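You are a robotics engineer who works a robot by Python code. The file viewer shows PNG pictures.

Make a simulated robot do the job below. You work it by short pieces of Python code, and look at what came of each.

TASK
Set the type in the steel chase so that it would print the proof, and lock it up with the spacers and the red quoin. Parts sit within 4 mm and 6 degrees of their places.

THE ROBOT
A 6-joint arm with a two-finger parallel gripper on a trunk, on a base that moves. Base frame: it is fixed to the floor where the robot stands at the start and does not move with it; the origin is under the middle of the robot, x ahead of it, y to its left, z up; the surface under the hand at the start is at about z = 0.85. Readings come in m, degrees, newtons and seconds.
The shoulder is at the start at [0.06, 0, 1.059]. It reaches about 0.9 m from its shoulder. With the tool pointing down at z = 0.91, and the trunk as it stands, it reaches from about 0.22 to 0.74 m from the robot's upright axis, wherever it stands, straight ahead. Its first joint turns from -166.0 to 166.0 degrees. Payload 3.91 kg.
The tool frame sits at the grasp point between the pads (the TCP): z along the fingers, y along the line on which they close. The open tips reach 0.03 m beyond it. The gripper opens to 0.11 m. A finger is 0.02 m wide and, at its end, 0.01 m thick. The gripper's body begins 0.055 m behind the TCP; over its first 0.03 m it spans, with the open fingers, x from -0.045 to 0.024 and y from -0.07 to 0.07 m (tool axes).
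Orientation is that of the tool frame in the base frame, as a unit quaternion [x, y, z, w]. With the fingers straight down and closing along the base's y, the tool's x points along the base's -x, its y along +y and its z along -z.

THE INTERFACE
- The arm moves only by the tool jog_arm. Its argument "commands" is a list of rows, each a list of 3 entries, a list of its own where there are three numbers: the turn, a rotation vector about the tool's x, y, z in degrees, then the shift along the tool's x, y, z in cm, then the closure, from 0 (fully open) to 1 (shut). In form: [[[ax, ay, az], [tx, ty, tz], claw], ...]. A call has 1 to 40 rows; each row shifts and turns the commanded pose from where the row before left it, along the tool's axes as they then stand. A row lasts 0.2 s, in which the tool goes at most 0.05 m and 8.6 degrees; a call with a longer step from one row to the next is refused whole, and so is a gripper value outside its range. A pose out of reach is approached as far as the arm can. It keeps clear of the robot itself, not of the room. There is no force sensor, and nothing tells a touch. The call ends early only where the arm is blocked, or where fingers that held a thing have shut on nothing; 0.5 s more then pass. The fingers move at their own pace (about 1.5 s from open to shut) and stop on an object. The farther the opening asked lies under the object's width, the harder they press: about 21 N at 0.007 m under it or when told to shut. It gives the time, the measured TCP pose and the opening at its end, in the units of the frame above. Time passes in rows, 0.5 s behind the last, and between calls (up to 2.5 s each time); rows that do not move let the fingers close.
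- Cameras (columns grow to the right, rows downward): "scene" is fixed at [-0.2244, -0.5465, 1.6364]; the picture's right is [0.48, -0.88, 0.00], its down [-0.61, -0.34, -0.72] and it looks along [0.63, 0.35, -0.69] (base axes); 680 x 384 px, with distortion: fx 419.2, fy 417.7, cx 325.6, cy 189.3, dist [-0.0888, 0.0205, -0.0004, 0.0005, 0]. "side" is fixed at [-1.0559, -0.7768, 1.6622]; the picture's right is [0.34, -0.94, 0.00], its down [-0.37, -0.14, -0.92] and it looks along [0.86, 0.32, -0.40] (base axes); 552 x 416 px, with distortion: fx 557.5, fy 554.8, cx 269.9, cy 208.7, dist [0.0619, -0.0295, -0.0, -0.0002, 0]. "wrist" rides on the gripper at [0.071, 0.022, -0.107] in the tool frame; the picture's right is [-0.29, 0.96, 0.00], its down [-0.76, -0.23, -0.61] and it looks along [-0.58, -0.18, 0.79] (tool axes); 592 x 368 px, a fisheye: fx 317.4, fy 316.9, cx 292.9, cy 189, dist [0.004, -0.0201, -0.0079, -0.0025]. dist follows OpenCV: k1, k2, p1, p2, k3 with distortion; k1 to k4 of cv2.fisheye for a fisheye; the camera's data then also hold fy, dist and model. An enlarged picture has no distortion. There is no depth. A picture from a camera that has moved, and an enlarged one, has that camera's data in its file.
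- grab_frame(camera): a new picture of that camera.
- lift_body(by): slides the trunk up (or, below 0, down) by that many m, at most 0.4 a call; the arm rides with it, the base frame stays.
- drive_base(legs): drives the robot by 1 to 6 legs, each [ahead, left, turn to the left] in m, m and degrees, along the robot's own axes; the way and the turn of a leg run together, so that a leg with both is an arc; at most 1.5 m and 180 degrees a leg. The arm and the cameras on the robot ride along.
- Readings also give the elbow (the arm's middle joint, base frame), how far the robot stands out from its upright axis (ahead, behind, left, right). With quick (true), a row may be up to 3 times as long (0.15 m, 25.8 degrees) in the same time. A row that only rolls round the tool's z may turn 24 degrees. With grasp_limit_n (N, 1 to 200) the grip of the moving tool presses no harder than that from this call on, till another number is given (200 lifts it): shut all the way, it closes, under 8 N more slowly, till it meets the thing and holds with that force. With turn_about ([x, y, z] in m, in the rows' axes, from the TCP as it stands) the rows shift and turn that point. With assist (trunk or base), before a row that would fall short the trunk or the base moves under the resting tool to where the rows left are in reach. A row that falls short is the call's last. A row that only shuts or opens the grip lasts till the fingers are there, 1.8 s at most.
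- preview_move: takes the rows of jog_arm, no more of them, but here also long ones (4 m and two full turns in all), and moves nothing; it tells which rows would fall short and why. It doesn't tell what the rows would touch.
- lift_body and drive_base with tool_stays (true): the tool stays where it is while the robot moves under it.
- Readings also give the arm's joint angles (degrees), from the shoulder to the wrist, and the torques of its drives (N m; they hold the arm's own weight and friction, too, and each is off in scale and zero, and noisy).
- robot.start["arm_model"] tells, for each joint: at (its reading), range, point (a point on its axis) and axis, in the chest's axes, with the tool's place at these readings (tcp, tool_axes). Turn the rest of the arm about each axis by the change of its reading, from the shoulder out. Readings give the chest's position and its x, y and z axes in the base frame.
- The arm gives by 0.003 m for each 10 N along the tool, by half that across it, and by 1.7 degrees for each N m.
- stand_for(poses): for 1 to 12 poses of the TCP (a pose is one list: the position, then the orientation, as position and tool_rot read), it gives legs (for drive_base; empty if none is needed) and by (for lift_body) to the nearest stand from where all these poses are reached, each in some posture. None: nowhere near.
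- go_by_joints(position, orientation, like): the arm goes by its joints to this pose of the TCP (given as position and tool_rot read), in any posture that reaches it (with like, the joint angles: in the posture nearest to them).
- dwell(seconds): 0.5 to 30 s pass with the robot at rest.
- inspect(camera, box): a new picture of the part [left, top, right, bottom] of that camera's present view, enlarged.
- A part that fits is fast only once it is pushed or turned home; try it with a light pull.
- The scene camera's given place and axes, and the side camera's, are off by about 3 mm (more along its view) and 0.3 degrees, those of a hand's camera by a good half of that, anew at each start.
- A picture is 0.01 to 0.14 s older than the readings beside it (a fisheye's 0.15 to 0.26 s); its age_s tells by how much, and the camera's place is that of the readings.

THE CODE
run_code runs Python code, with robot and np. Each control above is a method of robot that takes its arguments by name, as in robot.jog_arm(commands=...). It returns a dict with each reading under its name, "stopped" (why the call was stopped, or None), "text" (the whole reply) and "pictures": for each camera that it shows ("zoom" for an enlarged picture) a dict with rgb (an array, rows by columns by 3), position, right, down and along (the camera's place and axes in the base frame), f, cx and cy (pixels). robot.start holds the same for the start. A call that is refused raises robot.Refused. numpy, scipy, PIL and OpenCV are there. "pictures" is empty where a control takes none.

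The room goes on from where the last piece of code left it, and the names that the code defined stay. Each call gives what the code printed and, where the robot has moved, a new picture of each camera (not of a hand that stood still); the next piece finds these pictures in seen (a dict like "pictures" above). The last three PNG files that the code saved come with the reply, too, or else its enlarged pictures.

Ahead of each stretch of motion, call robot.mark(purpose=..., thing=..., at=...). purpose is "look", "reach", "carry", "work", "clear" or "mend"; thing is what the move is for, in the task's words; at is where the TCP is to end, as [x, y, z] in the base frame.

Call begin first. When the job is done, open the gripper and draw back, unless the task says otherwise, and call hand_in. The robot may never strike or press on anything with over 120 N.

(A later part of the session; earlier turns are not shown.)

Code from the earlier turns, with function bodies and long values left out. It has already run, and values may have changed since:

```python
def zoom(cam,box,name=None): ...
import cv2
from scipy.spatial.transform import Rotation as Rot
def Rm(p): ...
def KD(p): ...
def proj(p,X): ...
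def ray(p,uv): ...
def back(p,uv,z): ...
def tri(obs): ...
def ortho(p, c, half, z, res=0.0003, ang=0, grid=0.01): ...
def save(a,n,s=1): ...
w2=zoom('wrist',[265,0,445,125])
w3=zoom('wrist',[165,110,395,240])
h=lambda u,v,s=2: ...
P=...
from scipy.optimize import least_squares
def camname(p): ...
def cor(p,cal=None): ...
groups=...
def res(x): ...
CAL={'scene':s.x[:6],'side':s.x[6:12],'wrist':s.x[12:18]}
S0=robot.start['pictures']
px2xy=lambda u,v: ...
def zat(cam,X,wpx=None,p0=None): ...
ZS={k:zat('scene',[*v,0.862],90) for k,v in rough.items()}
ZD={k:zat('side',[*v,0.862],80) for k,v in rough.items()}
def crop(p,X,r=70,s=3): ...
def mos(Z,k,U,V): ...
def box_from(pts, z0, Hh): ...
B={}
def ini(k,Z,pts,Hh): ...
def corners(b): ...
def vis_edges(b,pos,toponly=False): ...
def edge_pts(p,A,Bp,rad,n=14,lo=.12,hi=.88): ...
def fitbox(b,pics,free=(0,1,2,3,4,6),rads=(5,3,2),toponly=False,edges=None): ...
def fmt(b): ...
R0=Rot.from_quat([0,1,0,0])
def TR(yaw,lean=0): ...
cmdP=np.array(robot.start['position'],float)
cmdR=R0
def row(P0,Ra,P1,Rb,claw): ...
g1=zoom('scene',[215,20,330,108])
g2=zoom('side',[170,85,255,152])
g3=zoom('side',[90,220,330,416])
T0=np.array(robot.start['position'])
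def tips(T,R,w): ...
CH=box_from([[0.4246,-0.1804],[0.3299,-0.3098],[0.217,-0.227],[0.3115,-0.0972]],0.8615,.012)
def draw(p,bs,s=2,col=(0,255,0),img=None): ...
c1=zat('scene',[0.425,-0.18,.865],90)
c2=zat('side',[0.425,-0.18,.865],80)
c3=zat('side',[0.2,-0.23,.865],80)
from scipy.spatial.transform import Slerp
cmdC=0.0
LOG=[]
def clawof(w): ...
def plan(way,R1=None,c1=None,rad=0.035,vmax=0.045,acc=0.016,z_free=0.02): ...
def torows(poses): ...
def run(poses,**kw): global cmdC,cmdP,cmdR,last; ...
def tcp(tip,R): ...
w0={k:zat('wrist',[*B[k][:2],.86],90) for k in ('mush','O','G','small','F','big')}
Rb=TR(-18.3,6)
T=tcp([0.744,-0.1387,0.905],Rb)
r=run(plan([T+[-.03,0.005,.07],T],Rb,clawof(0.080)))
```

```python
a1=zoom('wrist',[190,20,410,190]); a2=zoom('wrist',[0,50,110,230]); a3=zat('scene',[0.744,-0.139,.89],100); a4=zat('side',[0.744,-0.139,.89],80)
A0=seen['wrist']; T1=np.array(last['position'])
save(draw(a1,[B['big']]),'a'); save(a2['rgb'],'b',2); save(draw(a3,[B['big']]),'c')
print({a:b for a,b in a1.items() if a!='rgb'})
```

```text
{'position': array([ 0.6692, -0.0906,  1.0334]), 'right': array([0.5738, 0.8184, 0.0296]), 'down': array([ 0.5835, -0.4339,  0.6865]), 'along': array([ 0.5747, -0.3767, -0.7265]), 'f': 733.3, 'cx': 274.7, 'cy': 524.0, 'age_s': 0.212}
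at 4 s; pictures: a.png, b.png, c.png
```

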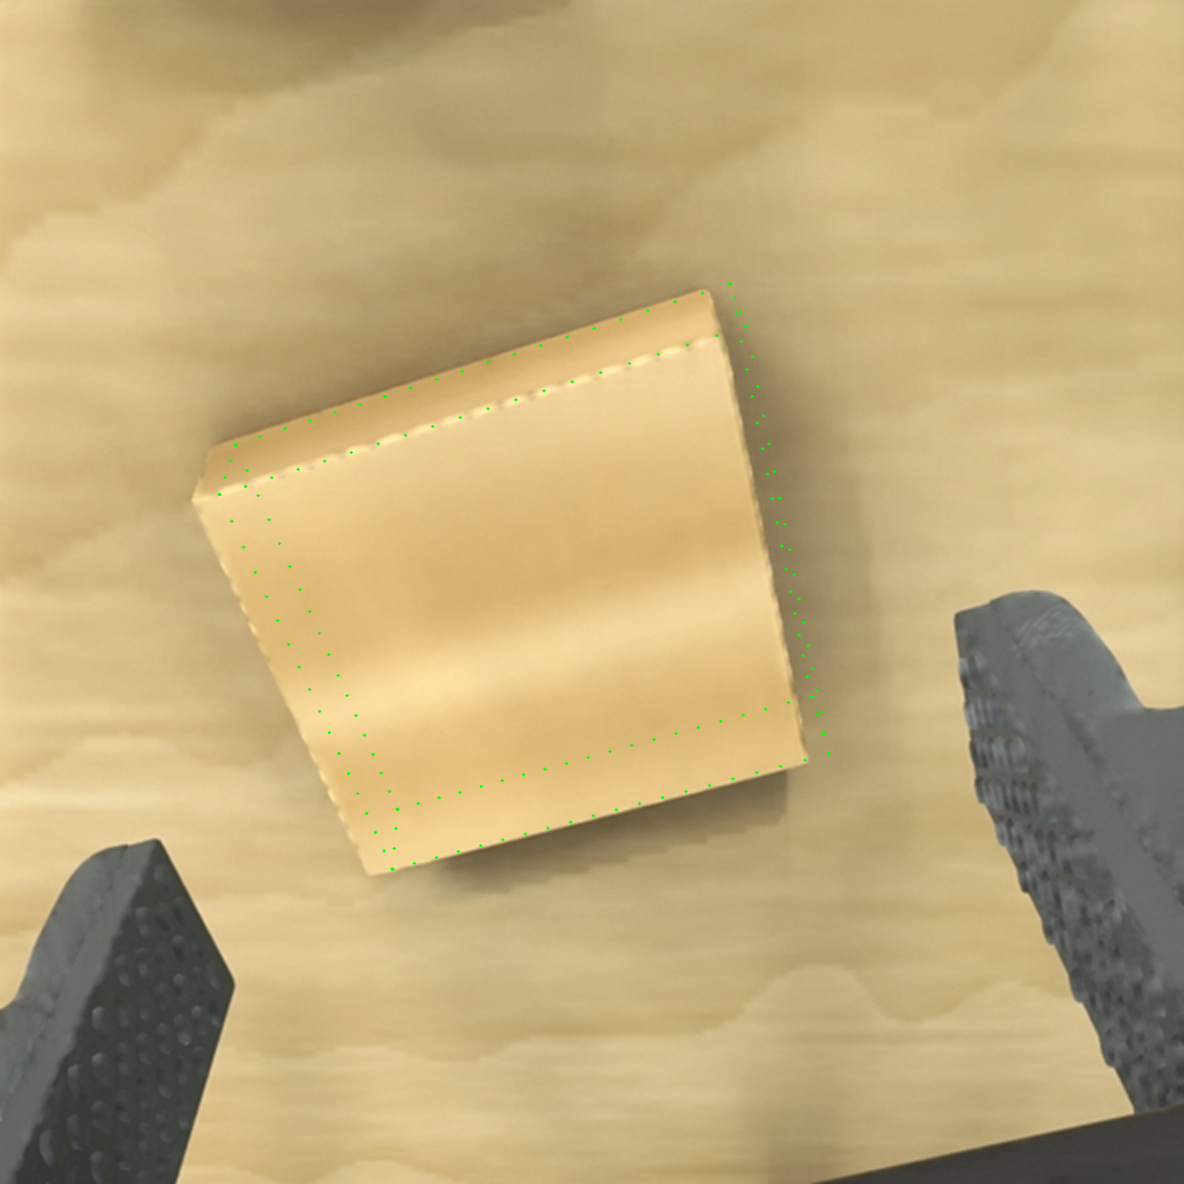

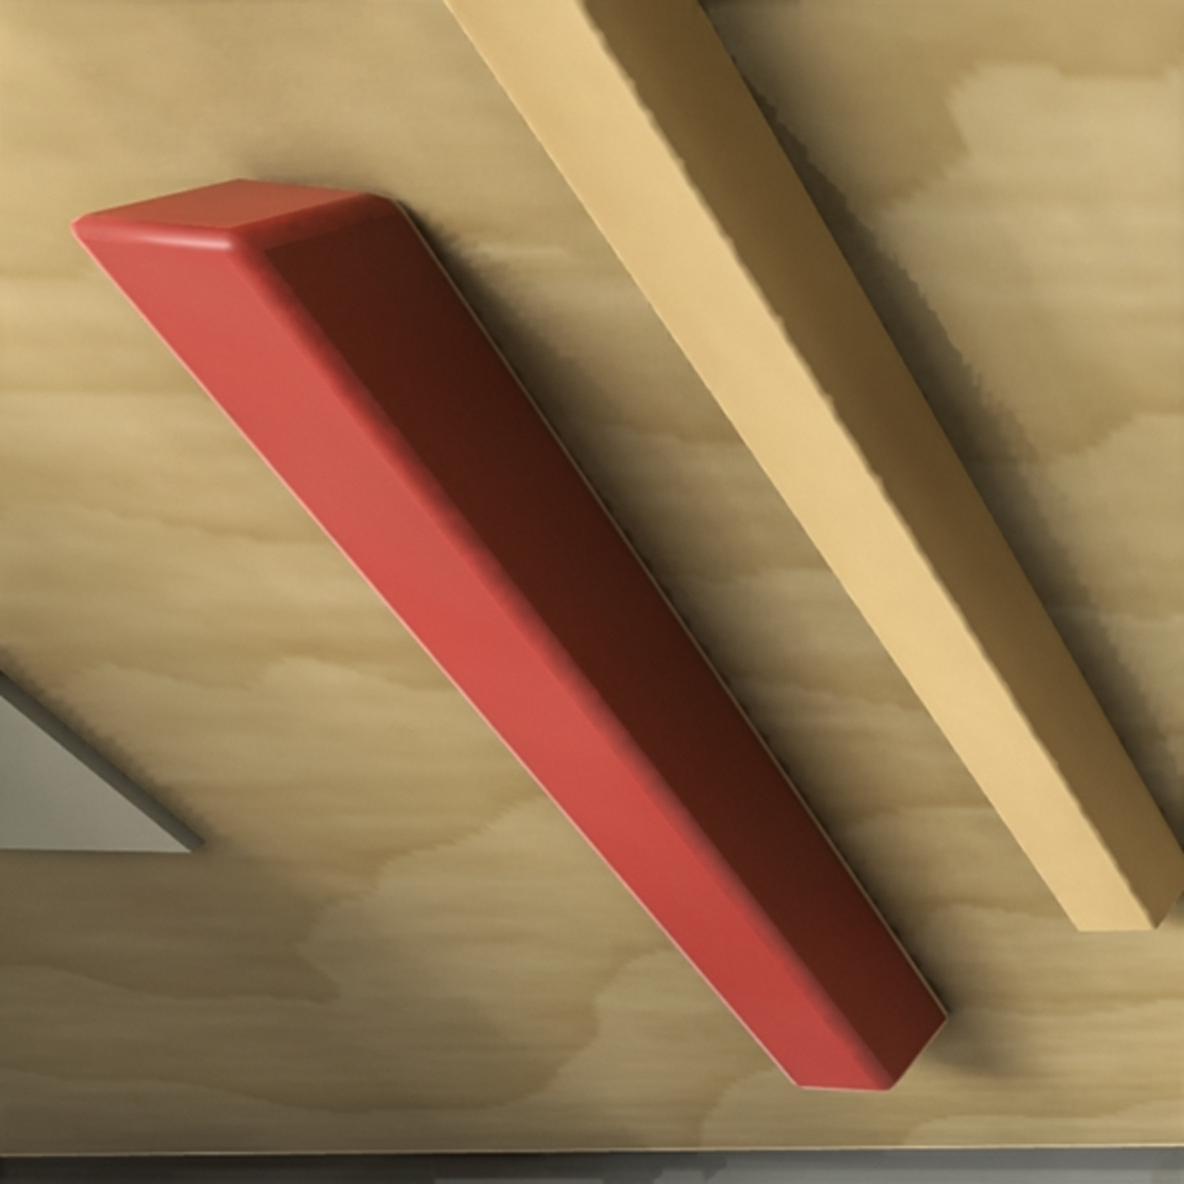

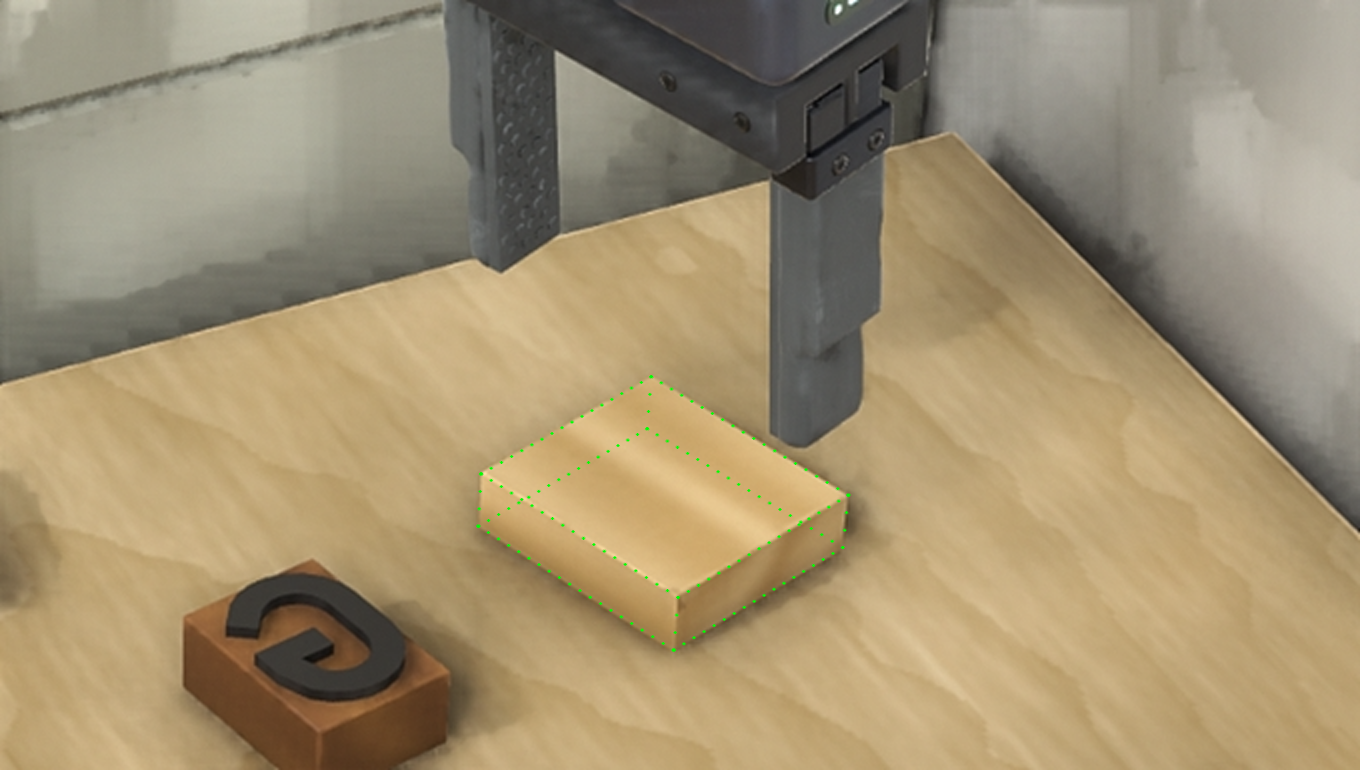

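```python
def orth(M): U,_,V=np.linalg.svd(M); return U@V
Rct=orth(Rm(S0['wrist']))@R0.as_matrix()   # rows: cam axes in tool
def toolR(p): return Rot.from_matrix(orth(Rm(p)).T@Rct)
for p,T_ in ((S0['wrist'],T0),(w2,T0),(A0,T1),(a1,T1)):
    print(toolR(p).inv().apply(p['position']-T_).round(4),toolR(p).as_quat().round(4))
a5=zoom('wrist',[370,190,510,260]); a6=zoom('wrist',[90,255,190,305])
save(np.hstack([a5['rgb'],a6['rgb']]),'a'); save(a4['rgb'],'b',2)
```

```text
[ 0.0716  0.0228 -0.1069] [0. 1. 0. 0.]
[ 0.0716  0.0228 -0.1069] [0. 1. 0. 0.]
[ 0.0735  0.0219 -0.1072] [ 0.1579  0.986  -0.0097  0.0534]
[ 0.0735  0.0219 -0.1072] [ 0.1579  0.986  -0.0097  0.0534]
at 4 s; pictures: a.png, b.png
```

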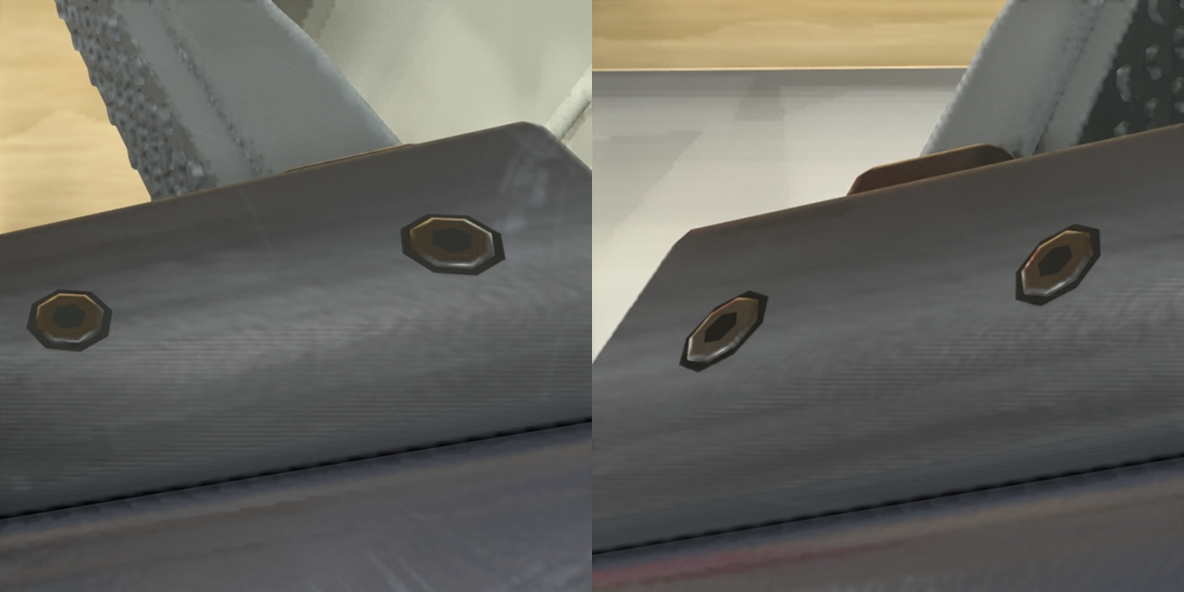

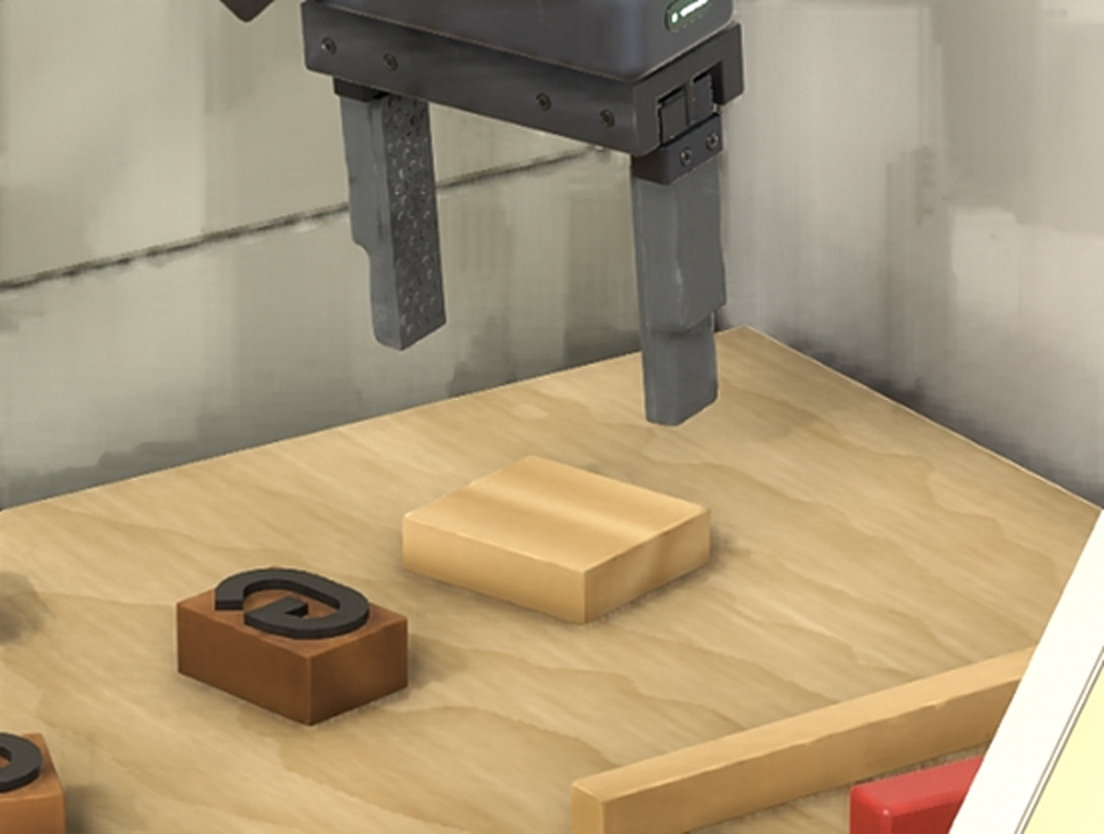

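```python
HEp=np.array([.071,.022,-.107])
STOP={}   # key -> dict(T,R,Tread,Tcam,Rread,w)
def skey(p): return tuple(np.round(p['position'],4))
def addstop(p,Tread,w):
    k=skey(p)
    if k not in STOP:
        R=toolR(p); Tc=np.array(p['position'])-R.apply(HEp)
        STOP[k]=dict(T0=(np.array(Tread)+Tc)/2,R0=R,d=np.zeros(6),w=w)
    return k
def spose(k,d=None):
    s=STOP[k]; d=s['d'] if d is None else d
    return s['T0']+d[3:],Rot.from_rotvec(d[:3])*s['R0']
k0=addstop(S0['wrist'],T0,.11); k1=addstop(A0,T1,.0809)
def cor(p,cal=None,sd=None):
    if p.get('cor'): return p
    n=p.get('_n') or camname(p); p['_n']=n; c=(cal or CAL)[n]
    if n=='wrist':
        k=skey(p); T,Rt=spose(k,None if sd is None else sd.get(k)); R=Rct@Rt.as_matrix().T; pos=T+Rt.apply(HEp)
    else: R=orth(Rm(p)); pos=np.array(p['position'])
    q=dict(p); q['position']=pos+R.T@c[3:]
    q['right'],q['down'],q['along']=Rot.from_rotvec(c[:3]).as_matrix().T@R; q['cor']=True
    return q
TP=[] # (pic, stop, kind, idx, uv)
def addtp(p,k,kind,uvs,s=2):
    for i,uv in enumerate(uvs):
        if uv is not None: TP.append((p,k,kind,i,np.array(h(*uv,s))))
addtp(g1,k0,'s',[(448,274),(519,294),(696,341),(771,362)]); addtp(g2,k0,'s',[(322,354),(400,361),(593,378),(672,385)])
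addtp(a3,k1,'s',[None,None,(668,81),(742,122)]); addtp(a4,k1,'s',[(328,46),(390,62),(543,101),(607,118)])
addtp(a5,k1,'s',[(453,243),(69,319)],1); addtp(a6,k1,'s',[None,None,(465,264),(131,330)],1)
addtp(g1,k0,'t',[(498,592),(542,558),(861,705)]); addtp(g2,k0,'t',[(331,715),(367,694),(748,757)])
addtp(a3,k1,'t',[(501,272),(560,235),(771,434)]); addtp(a4,k1,'t',[(402,350),(445,322),(647,418)])
addtp(w2,k0,'t',[(809,851),(826,1068)]); addtp(w3,k0,'t',[None,None,(130,486),(215,636)]); addtp(a1,k1,'t',[(954,614),None,(159,838),(235,985)])
GP=np.array([.024,.045,.025,-.063,.0098,.001,.0298])
def toolpt(g,kind,i,w):
    if kind=='s': return np.array([g[0],[g[1],g[2],-g[2],-g[1]][i],g[3]])
    return np.array([g[4]*(1,-1)[i%2],(w/2+g[5])*(1,-1)[i//2],g[6]])
P['bFL']=[(a1,h(719,336)),(a3,h(481,474)),(a4,h(403,515)),(w0['big'],(407,232))]
P['bFR']=[(a1,h(192,499)),(a3,h(678,596)),(a4,h(585,571)),(w0['big'],(188,227))]
P['bHR']=[(a1,h(369,877)),(a3,h(849,495)),(a4,h(711,507)),(w0['big'],(186,368))]
P['bHL']=[(a1,h(808,763)),(a3,h(651,376)),(a4,h(531,455))]
P['l1']=[(a2,h(1078,930)),(w3,h(267,822))]; P['l2']=[(a2,h(1155,930)),(w3,h(303,828))]
keys=list(P); groups=groups[:3]+[['s1','s2','s3','s4','bFL','bFR','bHR','bHL','l1','l2']]
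sk=[k0,k1]
def priors(cal,sd,g):
    r=[]
    for n,s in (('scene',1),('side',1),('wrist',.55)):
        r+=list(cal[n][:3]/np.radians(.3*s))+list(cal[n][3:]/(np.array([.003,.003,.005])*s))
    for k in sd: r+=list(sd[k][:3]/np.radians(.06))+list(sd[k][3:]/.0007)
    r+=[(g[4]-.0098)/.0003,(g[6]-.0298)/.0002]
    return r
def res(x):
    cal={'scene':x[:6],'side':x[6:12],'wrist':x[12:18]}; g=x[18:25]; sd=dict(zip(sk,x[25:25+6*len(sk)].reshape(-1,6)))
    X=dict(zip(keys,x[25+6*len(sk):].reshape(-1,3))); r=[]; cache={}
    def C(p):
        if id(p) not in cache: cache[id(p)]=cor(p,cal,sd)
        return cache[id(p)]
    for p,k,kind,i,uv in TP:
        T,R=spose(k,sd[k]); r+=list((proj(C(p),T+R.apply(toolpt(g,kind,i,STOP[k]['w'])))-uv)/(1.5 if p['_n']=='wrist' else .7))
    for k in keys:
        for p,uv in P[k]: r+=list((proj(C(p),X[k])-uv)/0.8)
    for gg in groups:
        zz=np.array([X[k][2] for k in gg]); r+=list((zz-zz.mean())/0.0002)
    return np.array(r+priors(cal,sd,g))
x0=np.r_[CAL['scene'],CAL['side'],CAL['wrist'],GP,np.zeros(12),np.concatenate([tri([(cor(p),uv) for p,uv in P[k]])[0] for k in keys])]
s=least_squares(res,x0,x_scale=1e-3,loss='soft_l1')
CAL={'scene':s.x[:6],'side':s.x[6:12],'wrist':s.x[12:18]}; GP=s.x[18:25]
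for i,k in enumerate(sk): STOP[k]['d']=s.x[25+6*i:31+6*i]; print('stop',np.degrees(STOP[k]['d'][:3]).round(2),(STOP[k]['d'][3:]*1e3).round(1),spose(k)[0].round(4))
for n in CAL: print(n,np.degrees(CAL[n][:3]).round(2),(CAL[n][3:]*1000).round(1))
print(GP*1e3,cmdP)
XW=dict(zip(keys,s.x[37:].reshape(-1,3)))
for k,X in XW.items(): print(k,X.round(4))
print(np.sqrt(np.mean(s.fun**2)),s.fun[:2*len(TP)].round(1))
```

```text
stop [-0.03 -0.03 -0.  ] [-0.  -0.4 -0.1] [ 0.4232 -0.0563  1.1999]
stop [0.03 0.03 0.01] [0.  0.3 0. ] [ 0.7415 -0.1375  0.9348]
scene [ 0.41 -0.08 -0.1 ] [-1.3 -2.3  1.3]
side [-0.09  0.2   0.29] [-0.8  0.3 -3.4]
wrist [ 0.02 -0.11 -0.08] [-1.6 -0.   2.3]
[ 23.37039411  46.00484461  25.22883373 -64.24593617   9.7500897
   0.93626285  29.7969576 ] [ 0.74102274 -0.13771537  0.93483566]
oHL [ 0.4521 -0.178   0.8743]
oFL [ 0.3091 -0.0722  0.8743]
oFR [ 0.1908 -0.2338  0.8743]
oHR [ 0.3331 -0.3393  0.8743]
iHL [ 0.425  -0.1829  0.8743]
iFL [ 0.3119 -0.0994  0.8744]
iFR [ 0.2173 -0.2289  0.8743]
iHR [ 0.3299 -0.312   0.8743]
bedHL [ 0.4257 -0.182   0.8628]
boltHL [ 0.4699 -0.1635  0.8665]
boltFL [ 0.3174 -0.0509  0.8665]
boltHR [ 0.3248 -0.3608  0.8665]
boltFR [ 0.1722 -0.2477  0.8665]
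mushHL [0.4451 0.024  0.8734]
mushHR [ 0.456  -0.013   0.8734]
mushFR [ 0.4036 -0.0289  0.8734]
mushFL [0.3926 0.0087 0.8734]
s1 [ 0.5356 -0.2339  0.8655]
s2 [ 0.5142 -0.2304  0.8655]
s3 [ 0.5069 -0.2792  0.8655]
s4 [ 0.5279 -0.2829  0.8655]
s3b [ 0.5073 -0.2791  0.8502]
bFL [ 0.7267 -0.1043  0.8655]
bFR [ 0.7069 -0.1628  0.8655]
bHR [ 0.7597 -0.1807  0.8655]
bHL [ 0.7797 -0.1219  0.8655]
l1 [ 0.7022 -0.308   0.8655]
l2 [ 0.71   -0.297   0.8655]
0.5411223073765845 [-0.   0.6 -0.2 -0.1 -0.   0.2  0.1 -0.4 -0.8  0.1 -0.6  0.  -0.6 -0.1
  0.5 -0.1 -0.1  0.6 -0.1  0.4  0.2  0.  -0.  -0.1 -0.1  0.1  0.  -0.3
 -0.3  0.2  0.2  0.3  0.2 -0.2 -0.2  0.1 -0.1  0.1  0.2  0.8  0.6 -1.3
  0.7 -0.6  0.5 -0.9  0.2  0.7 -0.8  1.4  0.2 -1.3 -0.5 -0.4 -0.3  0.1
  0.8  0.1  0.1  1.2  0.4  0.  -0.2 -2.2 -0.5 -0.1  0.5 -0.9  0.3  0.5
 -0.3  0.5  0.2  0.3]
at 4 s; pictures: none, as the robot has not moved
```

```python
zt=0.8503
for k in B:
    b=B[k].copy(); b[1]-=.0026 if k!='big' else .0037; b[5]=zt
    if k in 'FROG': b[6]=.0196
    if k=='O': b[4]=.039
    pp=[ZS[k],ZD[k]]+([w0[k]] if k in w0 else [])
    B[k],e=fitbox(b,pp,rads=(4,3,2)); print(k,fmt(B[k]),round(e,2))
b,e=fitbox(B['big'],[a1,a3,a4]); print(fmt(b),e); B['big']=b
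CH=box_from([XW[k] for k in ('iHL','iHR','iFR','iFL')],0.8623,.012); print(fmt(CH))
B['quoin']=box_from(back(cor(a2),[h(235,245),h(893,1090),h(797,1087),h(66,224)],zt+.022),zt,.022)
b,e=fitbox(B['quoin'],[a2]); print('quoin',fmt(b),e); B['quoin']=b
def grip(w,**kw): return run([(cmdP,cmdR,clawof(w))],**kw)
off=spose(k1)[0]-cmdP
Rb=TR(B['big'][2],5.5); T=tcp([*B['big'][:2],0.8655-0.005],Rb)-off
robot.mark(purpose='reach',thing='big spacer',at=list(T))
run(plan([T],Rb,clawof(.074),acc=.01))
grip(.057,grasp_limit_n=10)
b1=zoom('wrist',[190,40,410,230]); b3=zat('scene',[0.744,-0.139,.87],100); b4=zat('side',[0.744,-0.139,.87],80)
k2=addstop(b1,last['position'],last['gripper_width'])
save(draw(b1,[B['big']]),'a'); save(draw(b4,[B['big']]),'b')
```

```text
mush xy 0.4242 -0.0022 ang 16.2 L 55.1 W 39.1 z0 0.8503 H 23.4 0.32
frog xy 0.1612 -0.3307 ang -31.8 L 55.4 W 57.3 z0 0.8503 H 23.0 0.39
F xy 0.2559 -0.4363 ang 44.5 L 49.8 W 28.7 z0 0.8503 H 19.5 0.28
R xy 0.5635 0.0714 ang 96.6 L 49.8 W 36.7 z0 0.8503 H 19.2 0.24
O xy 0.5259 -0.0606 ang 121.2 L 49.6 W 39.6 z0 0.8503 H 19.8 0.43
G xy 0.6479 -0.1031 ang 65.2 L 49.8 W 35.9 z0 0.8503 H 19.4 0.41
big xy 0.7430 -0.1425 ang -18.5 L 55.8 W 61.7 z0 0.8503 H 15.1 0.38
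small xy 0.5211 -0.2567 ang 81.3 L 49.6 W 21.5 z0 0.8503 H 15.5 0.31
long xy 0.6411 -0.2552 ang 54.9 L 13.9 W 159.9 z0 0.8503 H 14.9 0.22
xy 0.7432 -0.1422 ang -18.6 L 56.1 W 62.1 z0 0.8503 H 15.1 0.3040988276018731
xy 0.3210 -0.2058 ang -36.3 L 140.2 W 160.3 z0 0.8623 H 12.0
quoin xy 0.6407 -0.3288 ang 48.8 L 16.4 W 149.1 z0 0.8503 H 20.2 0.25186757326194975
rows 5 stopped None pos [0.7395, -0.1423, 0.8889] err mm [-0.5 -0.8 -1.5] deg [ 0.19 -0.11 -0.16] w 0.0741 
  q [11.7, 75.9, 0.0, 23.0, -0.5, 75.5, 7.1] tq [-0.27, -23.97, 0.21, -7.95, -0.05, -0.06, 0.01] chest [0.0019, -0.0008, 1.0593]
rows 1 stopped None pos [0.7398, -0.1427, 0.8889] err mm [-0.2 -1.2 -1.5] deg [-0.02  0.04 -0.04] w 0.057 
  q [11.7, 76.2, 0.0, 22.4, -0.5, 76.0, 7.1] tq [0.28, -24.33, 0.19, -7.75, -0.03, -0.14, 0.03] chest [0.0019, -0.0008, 1.0593]
at 6 s; pictures: scene, wrist, side, a.png, b.png
```

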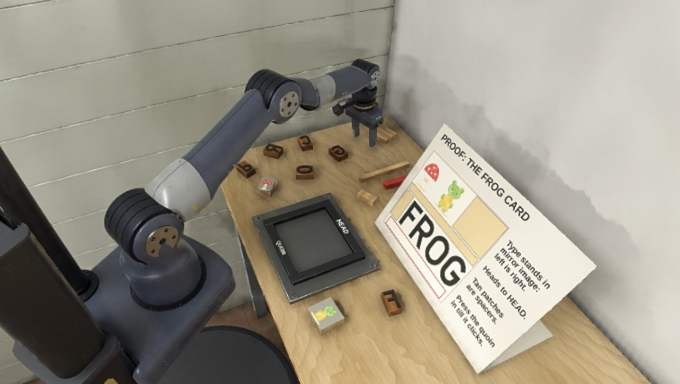

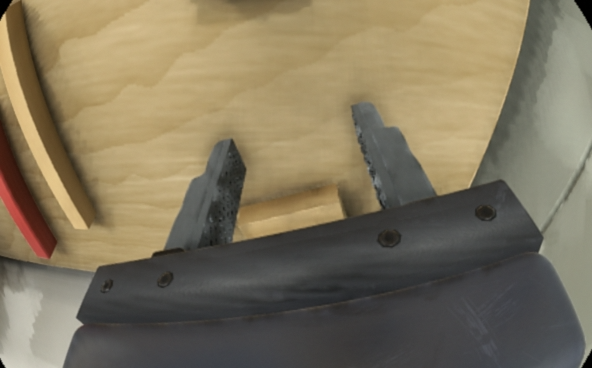

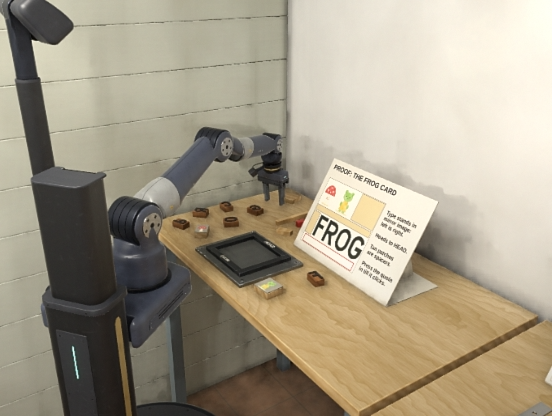

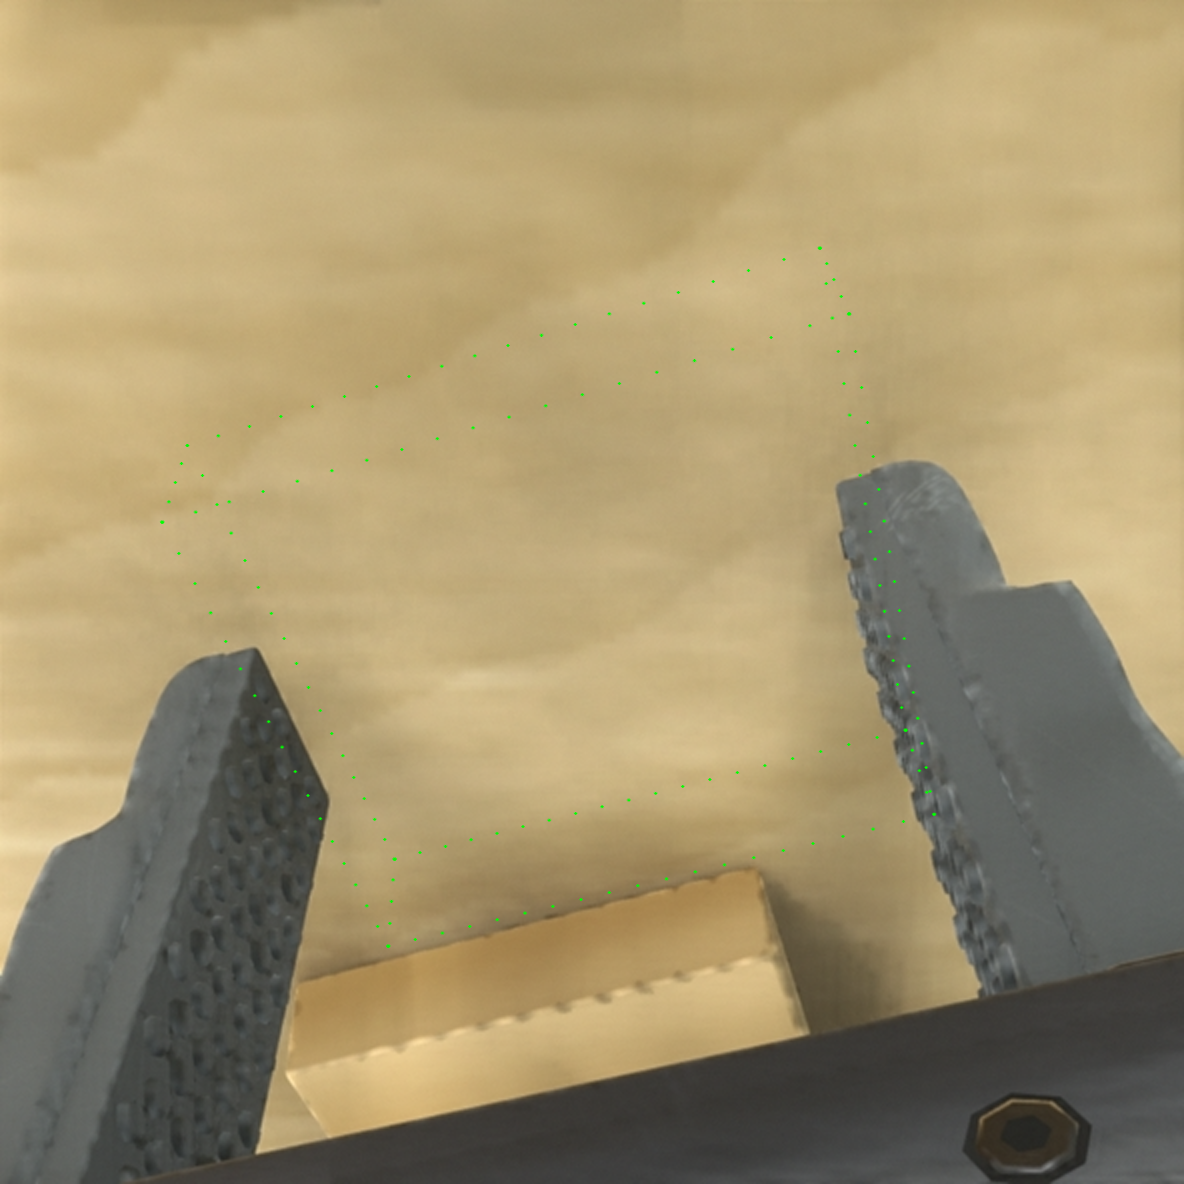

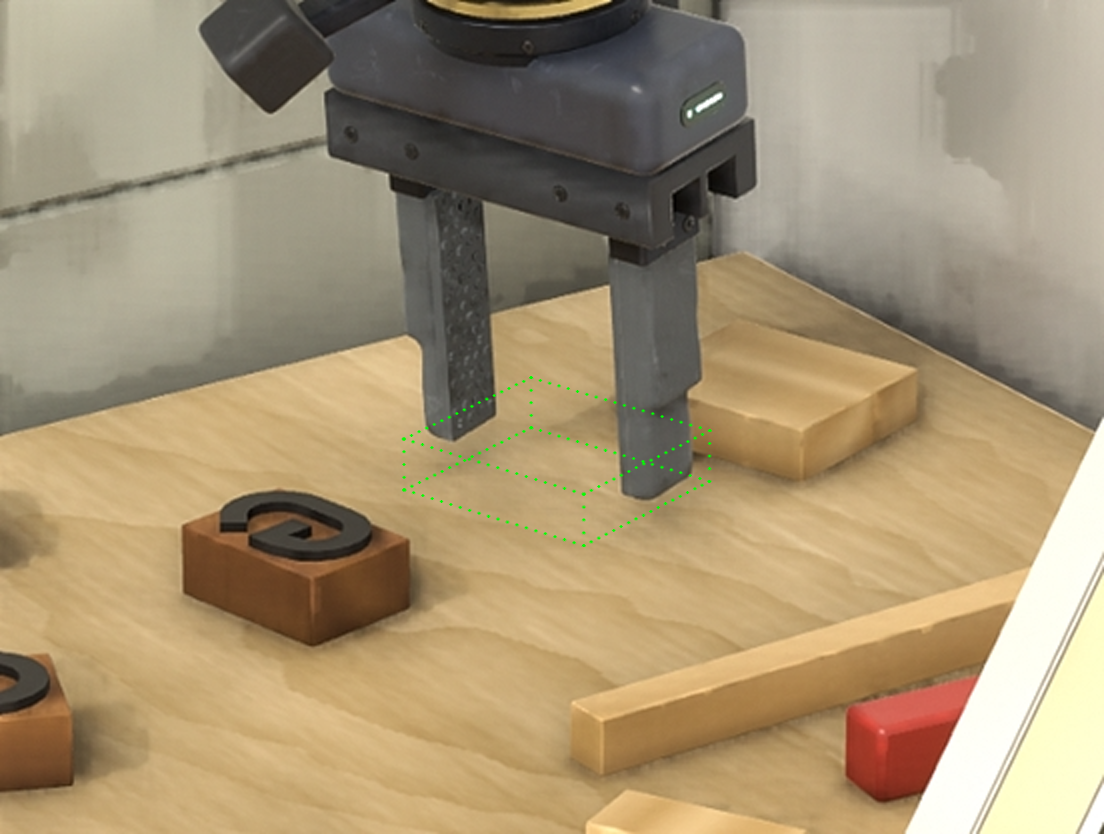

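```python
print(last['text']); print(LOG[-2][2]['text'])
b5=zat('scene',[0.79,-0.155,.86],100); b6=zat('side',[0.79,-0.155,.86],80)
pts=back(cor(b4),[h(743,322),h(917,369),h(803,430)],.8655); pts=np.vstack([pts,pts[0]+pts[2]-pts[1]])
bb=box_from(pts,zt,.015); print(fmt(bb))
bb[3:5]=.056,.062
bb,e=fitbox(bb,[b5,b6],free=(0,1,2)); print(fmt(bb),e)
save(draw(b5,[bb]),'a')
print(spose(k2)[0],cmdP)
print(((proj(cor(b4),tips(cmdP+off,cmdR,.059))+.5)*2-.5).round(0))
```

```text
clock: 6.3
position: [0.7398, -0.1427, 0.8889]
tool_rot: [0.162, 0.986, -0.008, 0.047]
gripper_width: 0.057
joint angles: [11.7, 76.2, 0.0, 22.4, -0.5, 76.0, 7.1]
joint torques: [0.28, -24.33, 0.19, -7.75, -0.03, -0.14, 0.03]
elbow: [0.3996, -0.069, 1.1752]
joints allow a turn about the tool's z of: [160.0, -180.0]
trunk travel left (down, up): [-0.499, 0.091]
robot x, y, heading: [-0.0026, 0.002, -0.2]
stands out: [0.782, 0.296, 0.296, 0.296]
chest position: [0.0019, -0.0008, 1.0593]
chest axes: [[1.0, 0.0, -0.0014], [0.0, 1.0, -0.0001], [0.0014, 0.0001, 1.0]]
clock: 5.2
position: [0.7395, -0.1423, 0.8889]
tool_rot: [0.163, 0.985, -0.006, 0.048]
gripper_width: 0.0741
joint angles: [11.7, 75.9, 0.0, 23.0, -0.5, 75.5, 7.1]
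joint torques: [-0.27, -23.97, 0.21, -7.95, -0.05, -0.06, 0.01]
elbow: [0.3983, -0.0708, 1.1766]
joints allow a turn about the tool's z of: [160.0, -180.0]
trunk travel left (down, up): [-0.499, 0.091]
robot x, y, heading: [-0.0026, 0.002, -0.2]
stands out: [0.782, 0.296, 0.296, 0.296]
chest position: [0.0019, -0.0008, 1.0593]
chest axes: [[1.0, 0.0, -0.0014], [0.0, 1.0, -0.0001], [0.0014, 0.0001, 1.0]]
xy 0.8031 -0.1848 ang -17.3 L 55.1 W 59.2 z0 0.8503 H 15.0
xy 0.8050 -0.1831 ang -17.2 L 56.0 W 62.0 z0 0.8503 H 15.0 0.3756427609172349
[ 0.73993363 -0.14271167  0.89020186] [ 0.73997357 -0.14153883  0.89037548]
[[449. 439.]
 [495. 411.]
 [620. 491.]
 [665. 462.]]
at 6 s; pictures: a.png
```

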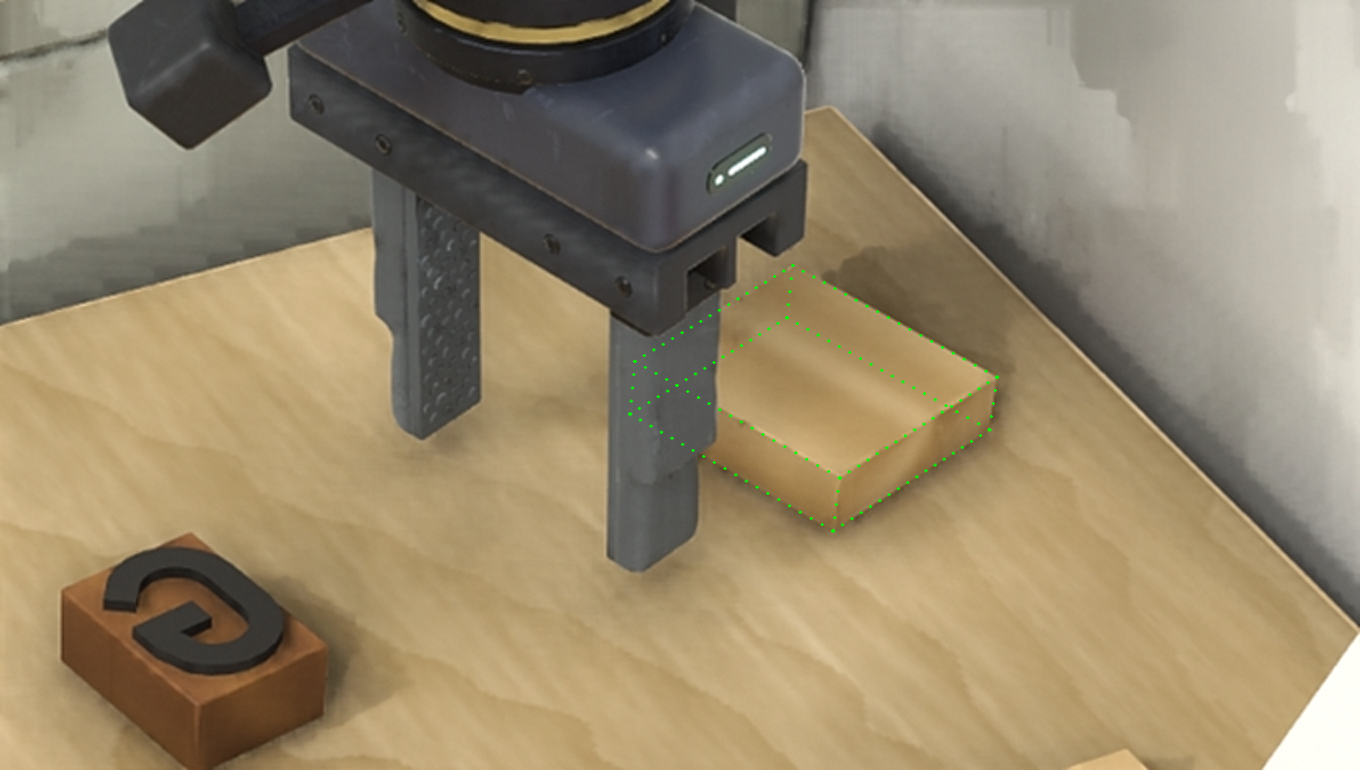

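```python
B['big']=bb
Rb=TR(-17.2,22); T=tcp([*bb[:2],0.888],Rb); Tg=tcp([*bb[:2],0.8565],Rb)
print(robot.preview_move(commands=[row(cmdP,cmdR,T,Rb,.3),row(T,Rb,Tg,Rb,.3)])['text'])
robot.mark(purpose='mend',thing='big spacer',at=list(Tg))
# lean leads the advance, so that the arm stays within reach
ps=[]; tip0=cmdP+cmdR.apply([0,0,.03]); tip1=np.array([*bb[:2],0.888])
for t in np.linspace(0,1,8)[1:]:
    s_=t*t*(3-2*t); f=s_**1.4; R=TR(-18.6+1.4*s_,5.5+16.5*s_)
    tp=tip0+(tip1-tip0)*f; tp[2]=tip0[2]+(tip1[2]-tip0[2])*(1-(1-t)**2.5)
    ps.append((tcp(tp,R),R,clawof(.080)))
run(ps)
def look(box=[190,20,410,210]):
    p=zoom('wrist',box); k=addstop(p,last['position'],last['gripper_width']); return p,k
d1,k3=look()
b,e=fitbox(bb,[d1],free=(0,1,2,5),rads=(12,8,4,2)); print(fmt(b),e,spose(k3)[0]-cmdP)
save(draw(d1,[b]),'a')
```

```text
every row is in reach
rows 7 stopped None pos [0.7951, -0.1802, 0.9157] err mm [ 0.9 -0.5 -0.1] deg [ 0.15  0.29 -0.24] w 0.0799 
  q [13.5, 76.9, 0.0, 18.8, -1.5, 62.6, 4.4] tq [-0.32, -25.72, 0.36, -7.93, -0.06, -0.45, 0.04] chest [0.002, -0.0009, 1.0593]
xy 0.8088 -0.1854 ang -17.3 L 56.0 W 62.0 z0 0.8495 H 15.0 0.36029899119865283 [ 0.00074444 -0.0005384  -0.00064883]
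at 8 s; pictures: scene, wrist, side, a.png
```

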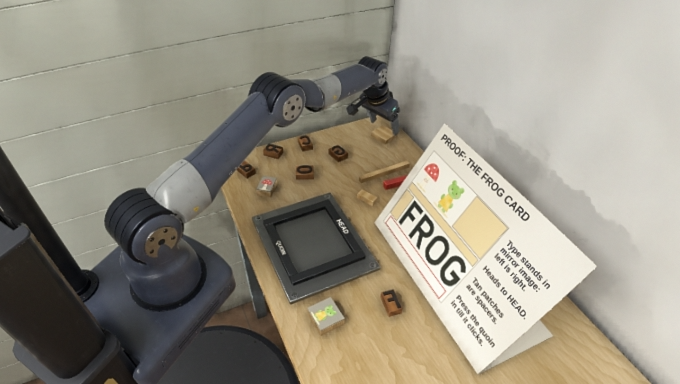

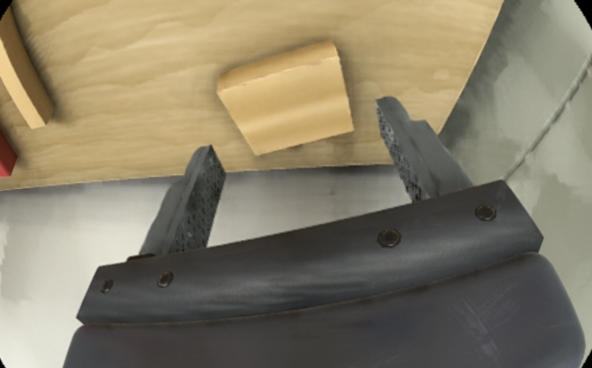

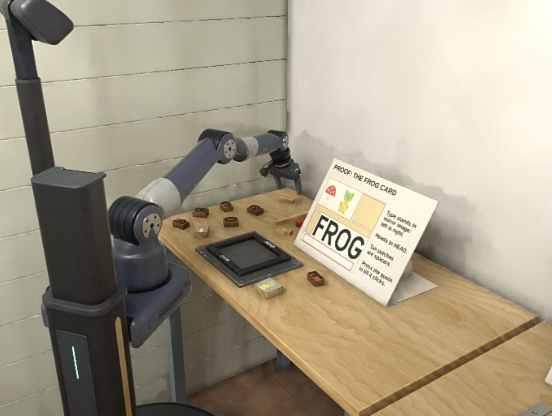

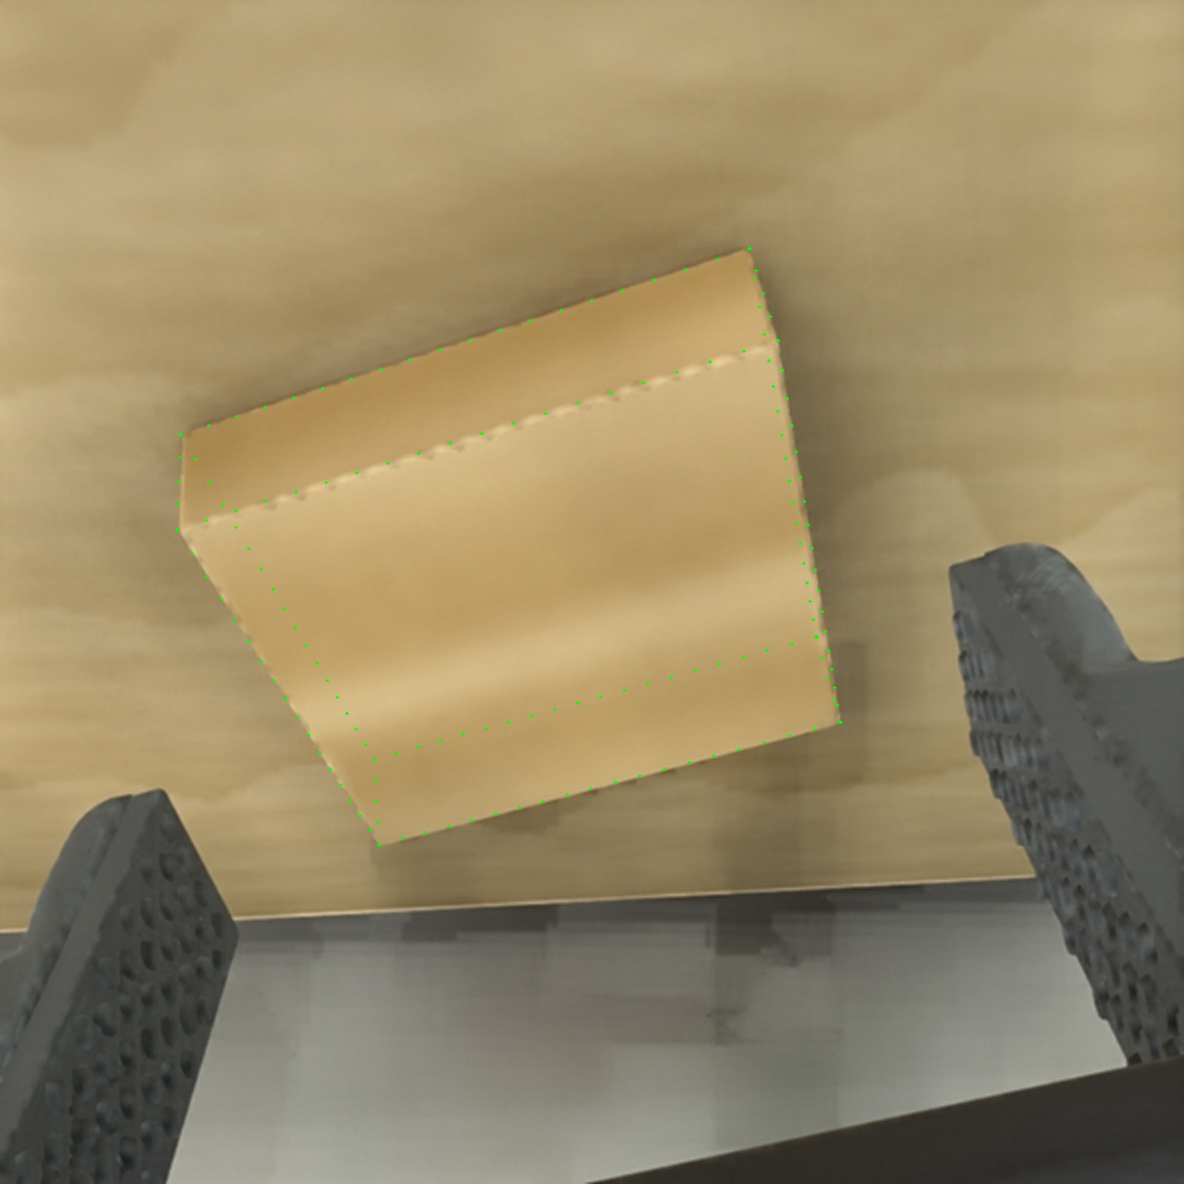

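```python
d3=zat('scene',[0.80,-0.183,.89],100); d4=zat('side',[0.80,-0.183,.89],80)
b2,e=fitbox(bb,[d3,d4],free=(0,1,2),rads=(6,4,2)); print(fmt(b2),e)
b3_,e=fitbox(bb,[d1],free=(0,1,2,3,4),rads=(12,8,4,2)); print(fmt(b3_),e)
Tg=tcp([0.8055,-0.1838,0.8570],Rb)
run(plan([Tg],Rb,clawof(.074),acc=.008))
d2,k4=look([190,40,410,230])
b,e=fitbox(b2,[d2],free=(0,1,2,5),rads=(12,8,4,2)); print(fmt(b),e,spose(k4)[0]-cmdP)
save(draw(d2,[b]),'a'); save(draw(d3,[b2]),'b'); save(draw(d4,[b2]),'c')
```

```text
xy 0.8052 -0.1830 ang -17.3 L 56.0 W 62.0 z0 0.8503 H 15.0 0.2595500375317884
xy 0.8082 -0.1850 ang -17.3 L 55.9 W 61.4 z0 0.8503 H 15.0 0.18359145754054437
rows 4 stopped None pos [0.7955, -0.1815, 0.8835] err mm [ 0.7 -1.  -1.3] deg [-0.3   0.02  0.04] w 0.0752 
  q [13.4, 79.2, 0.0, 19.7, -2.0, 59.2, 4.6] tq [0.1, -25.61, 0.37, -8.03, -0.08, -0.49, 0.03] chest [0.002, -0.0009, 1.0593]
xy 0.8052 -0.1835 ang -17.5 L 56.0 W 62.0 z0 0.8468 H 15.0 0.27506968181442387 [ 0.00024387 -0.0005956  -0.0008927 ]
at 9 s; pictures: scene, wrist, side, a.png, b.png, c.png
```

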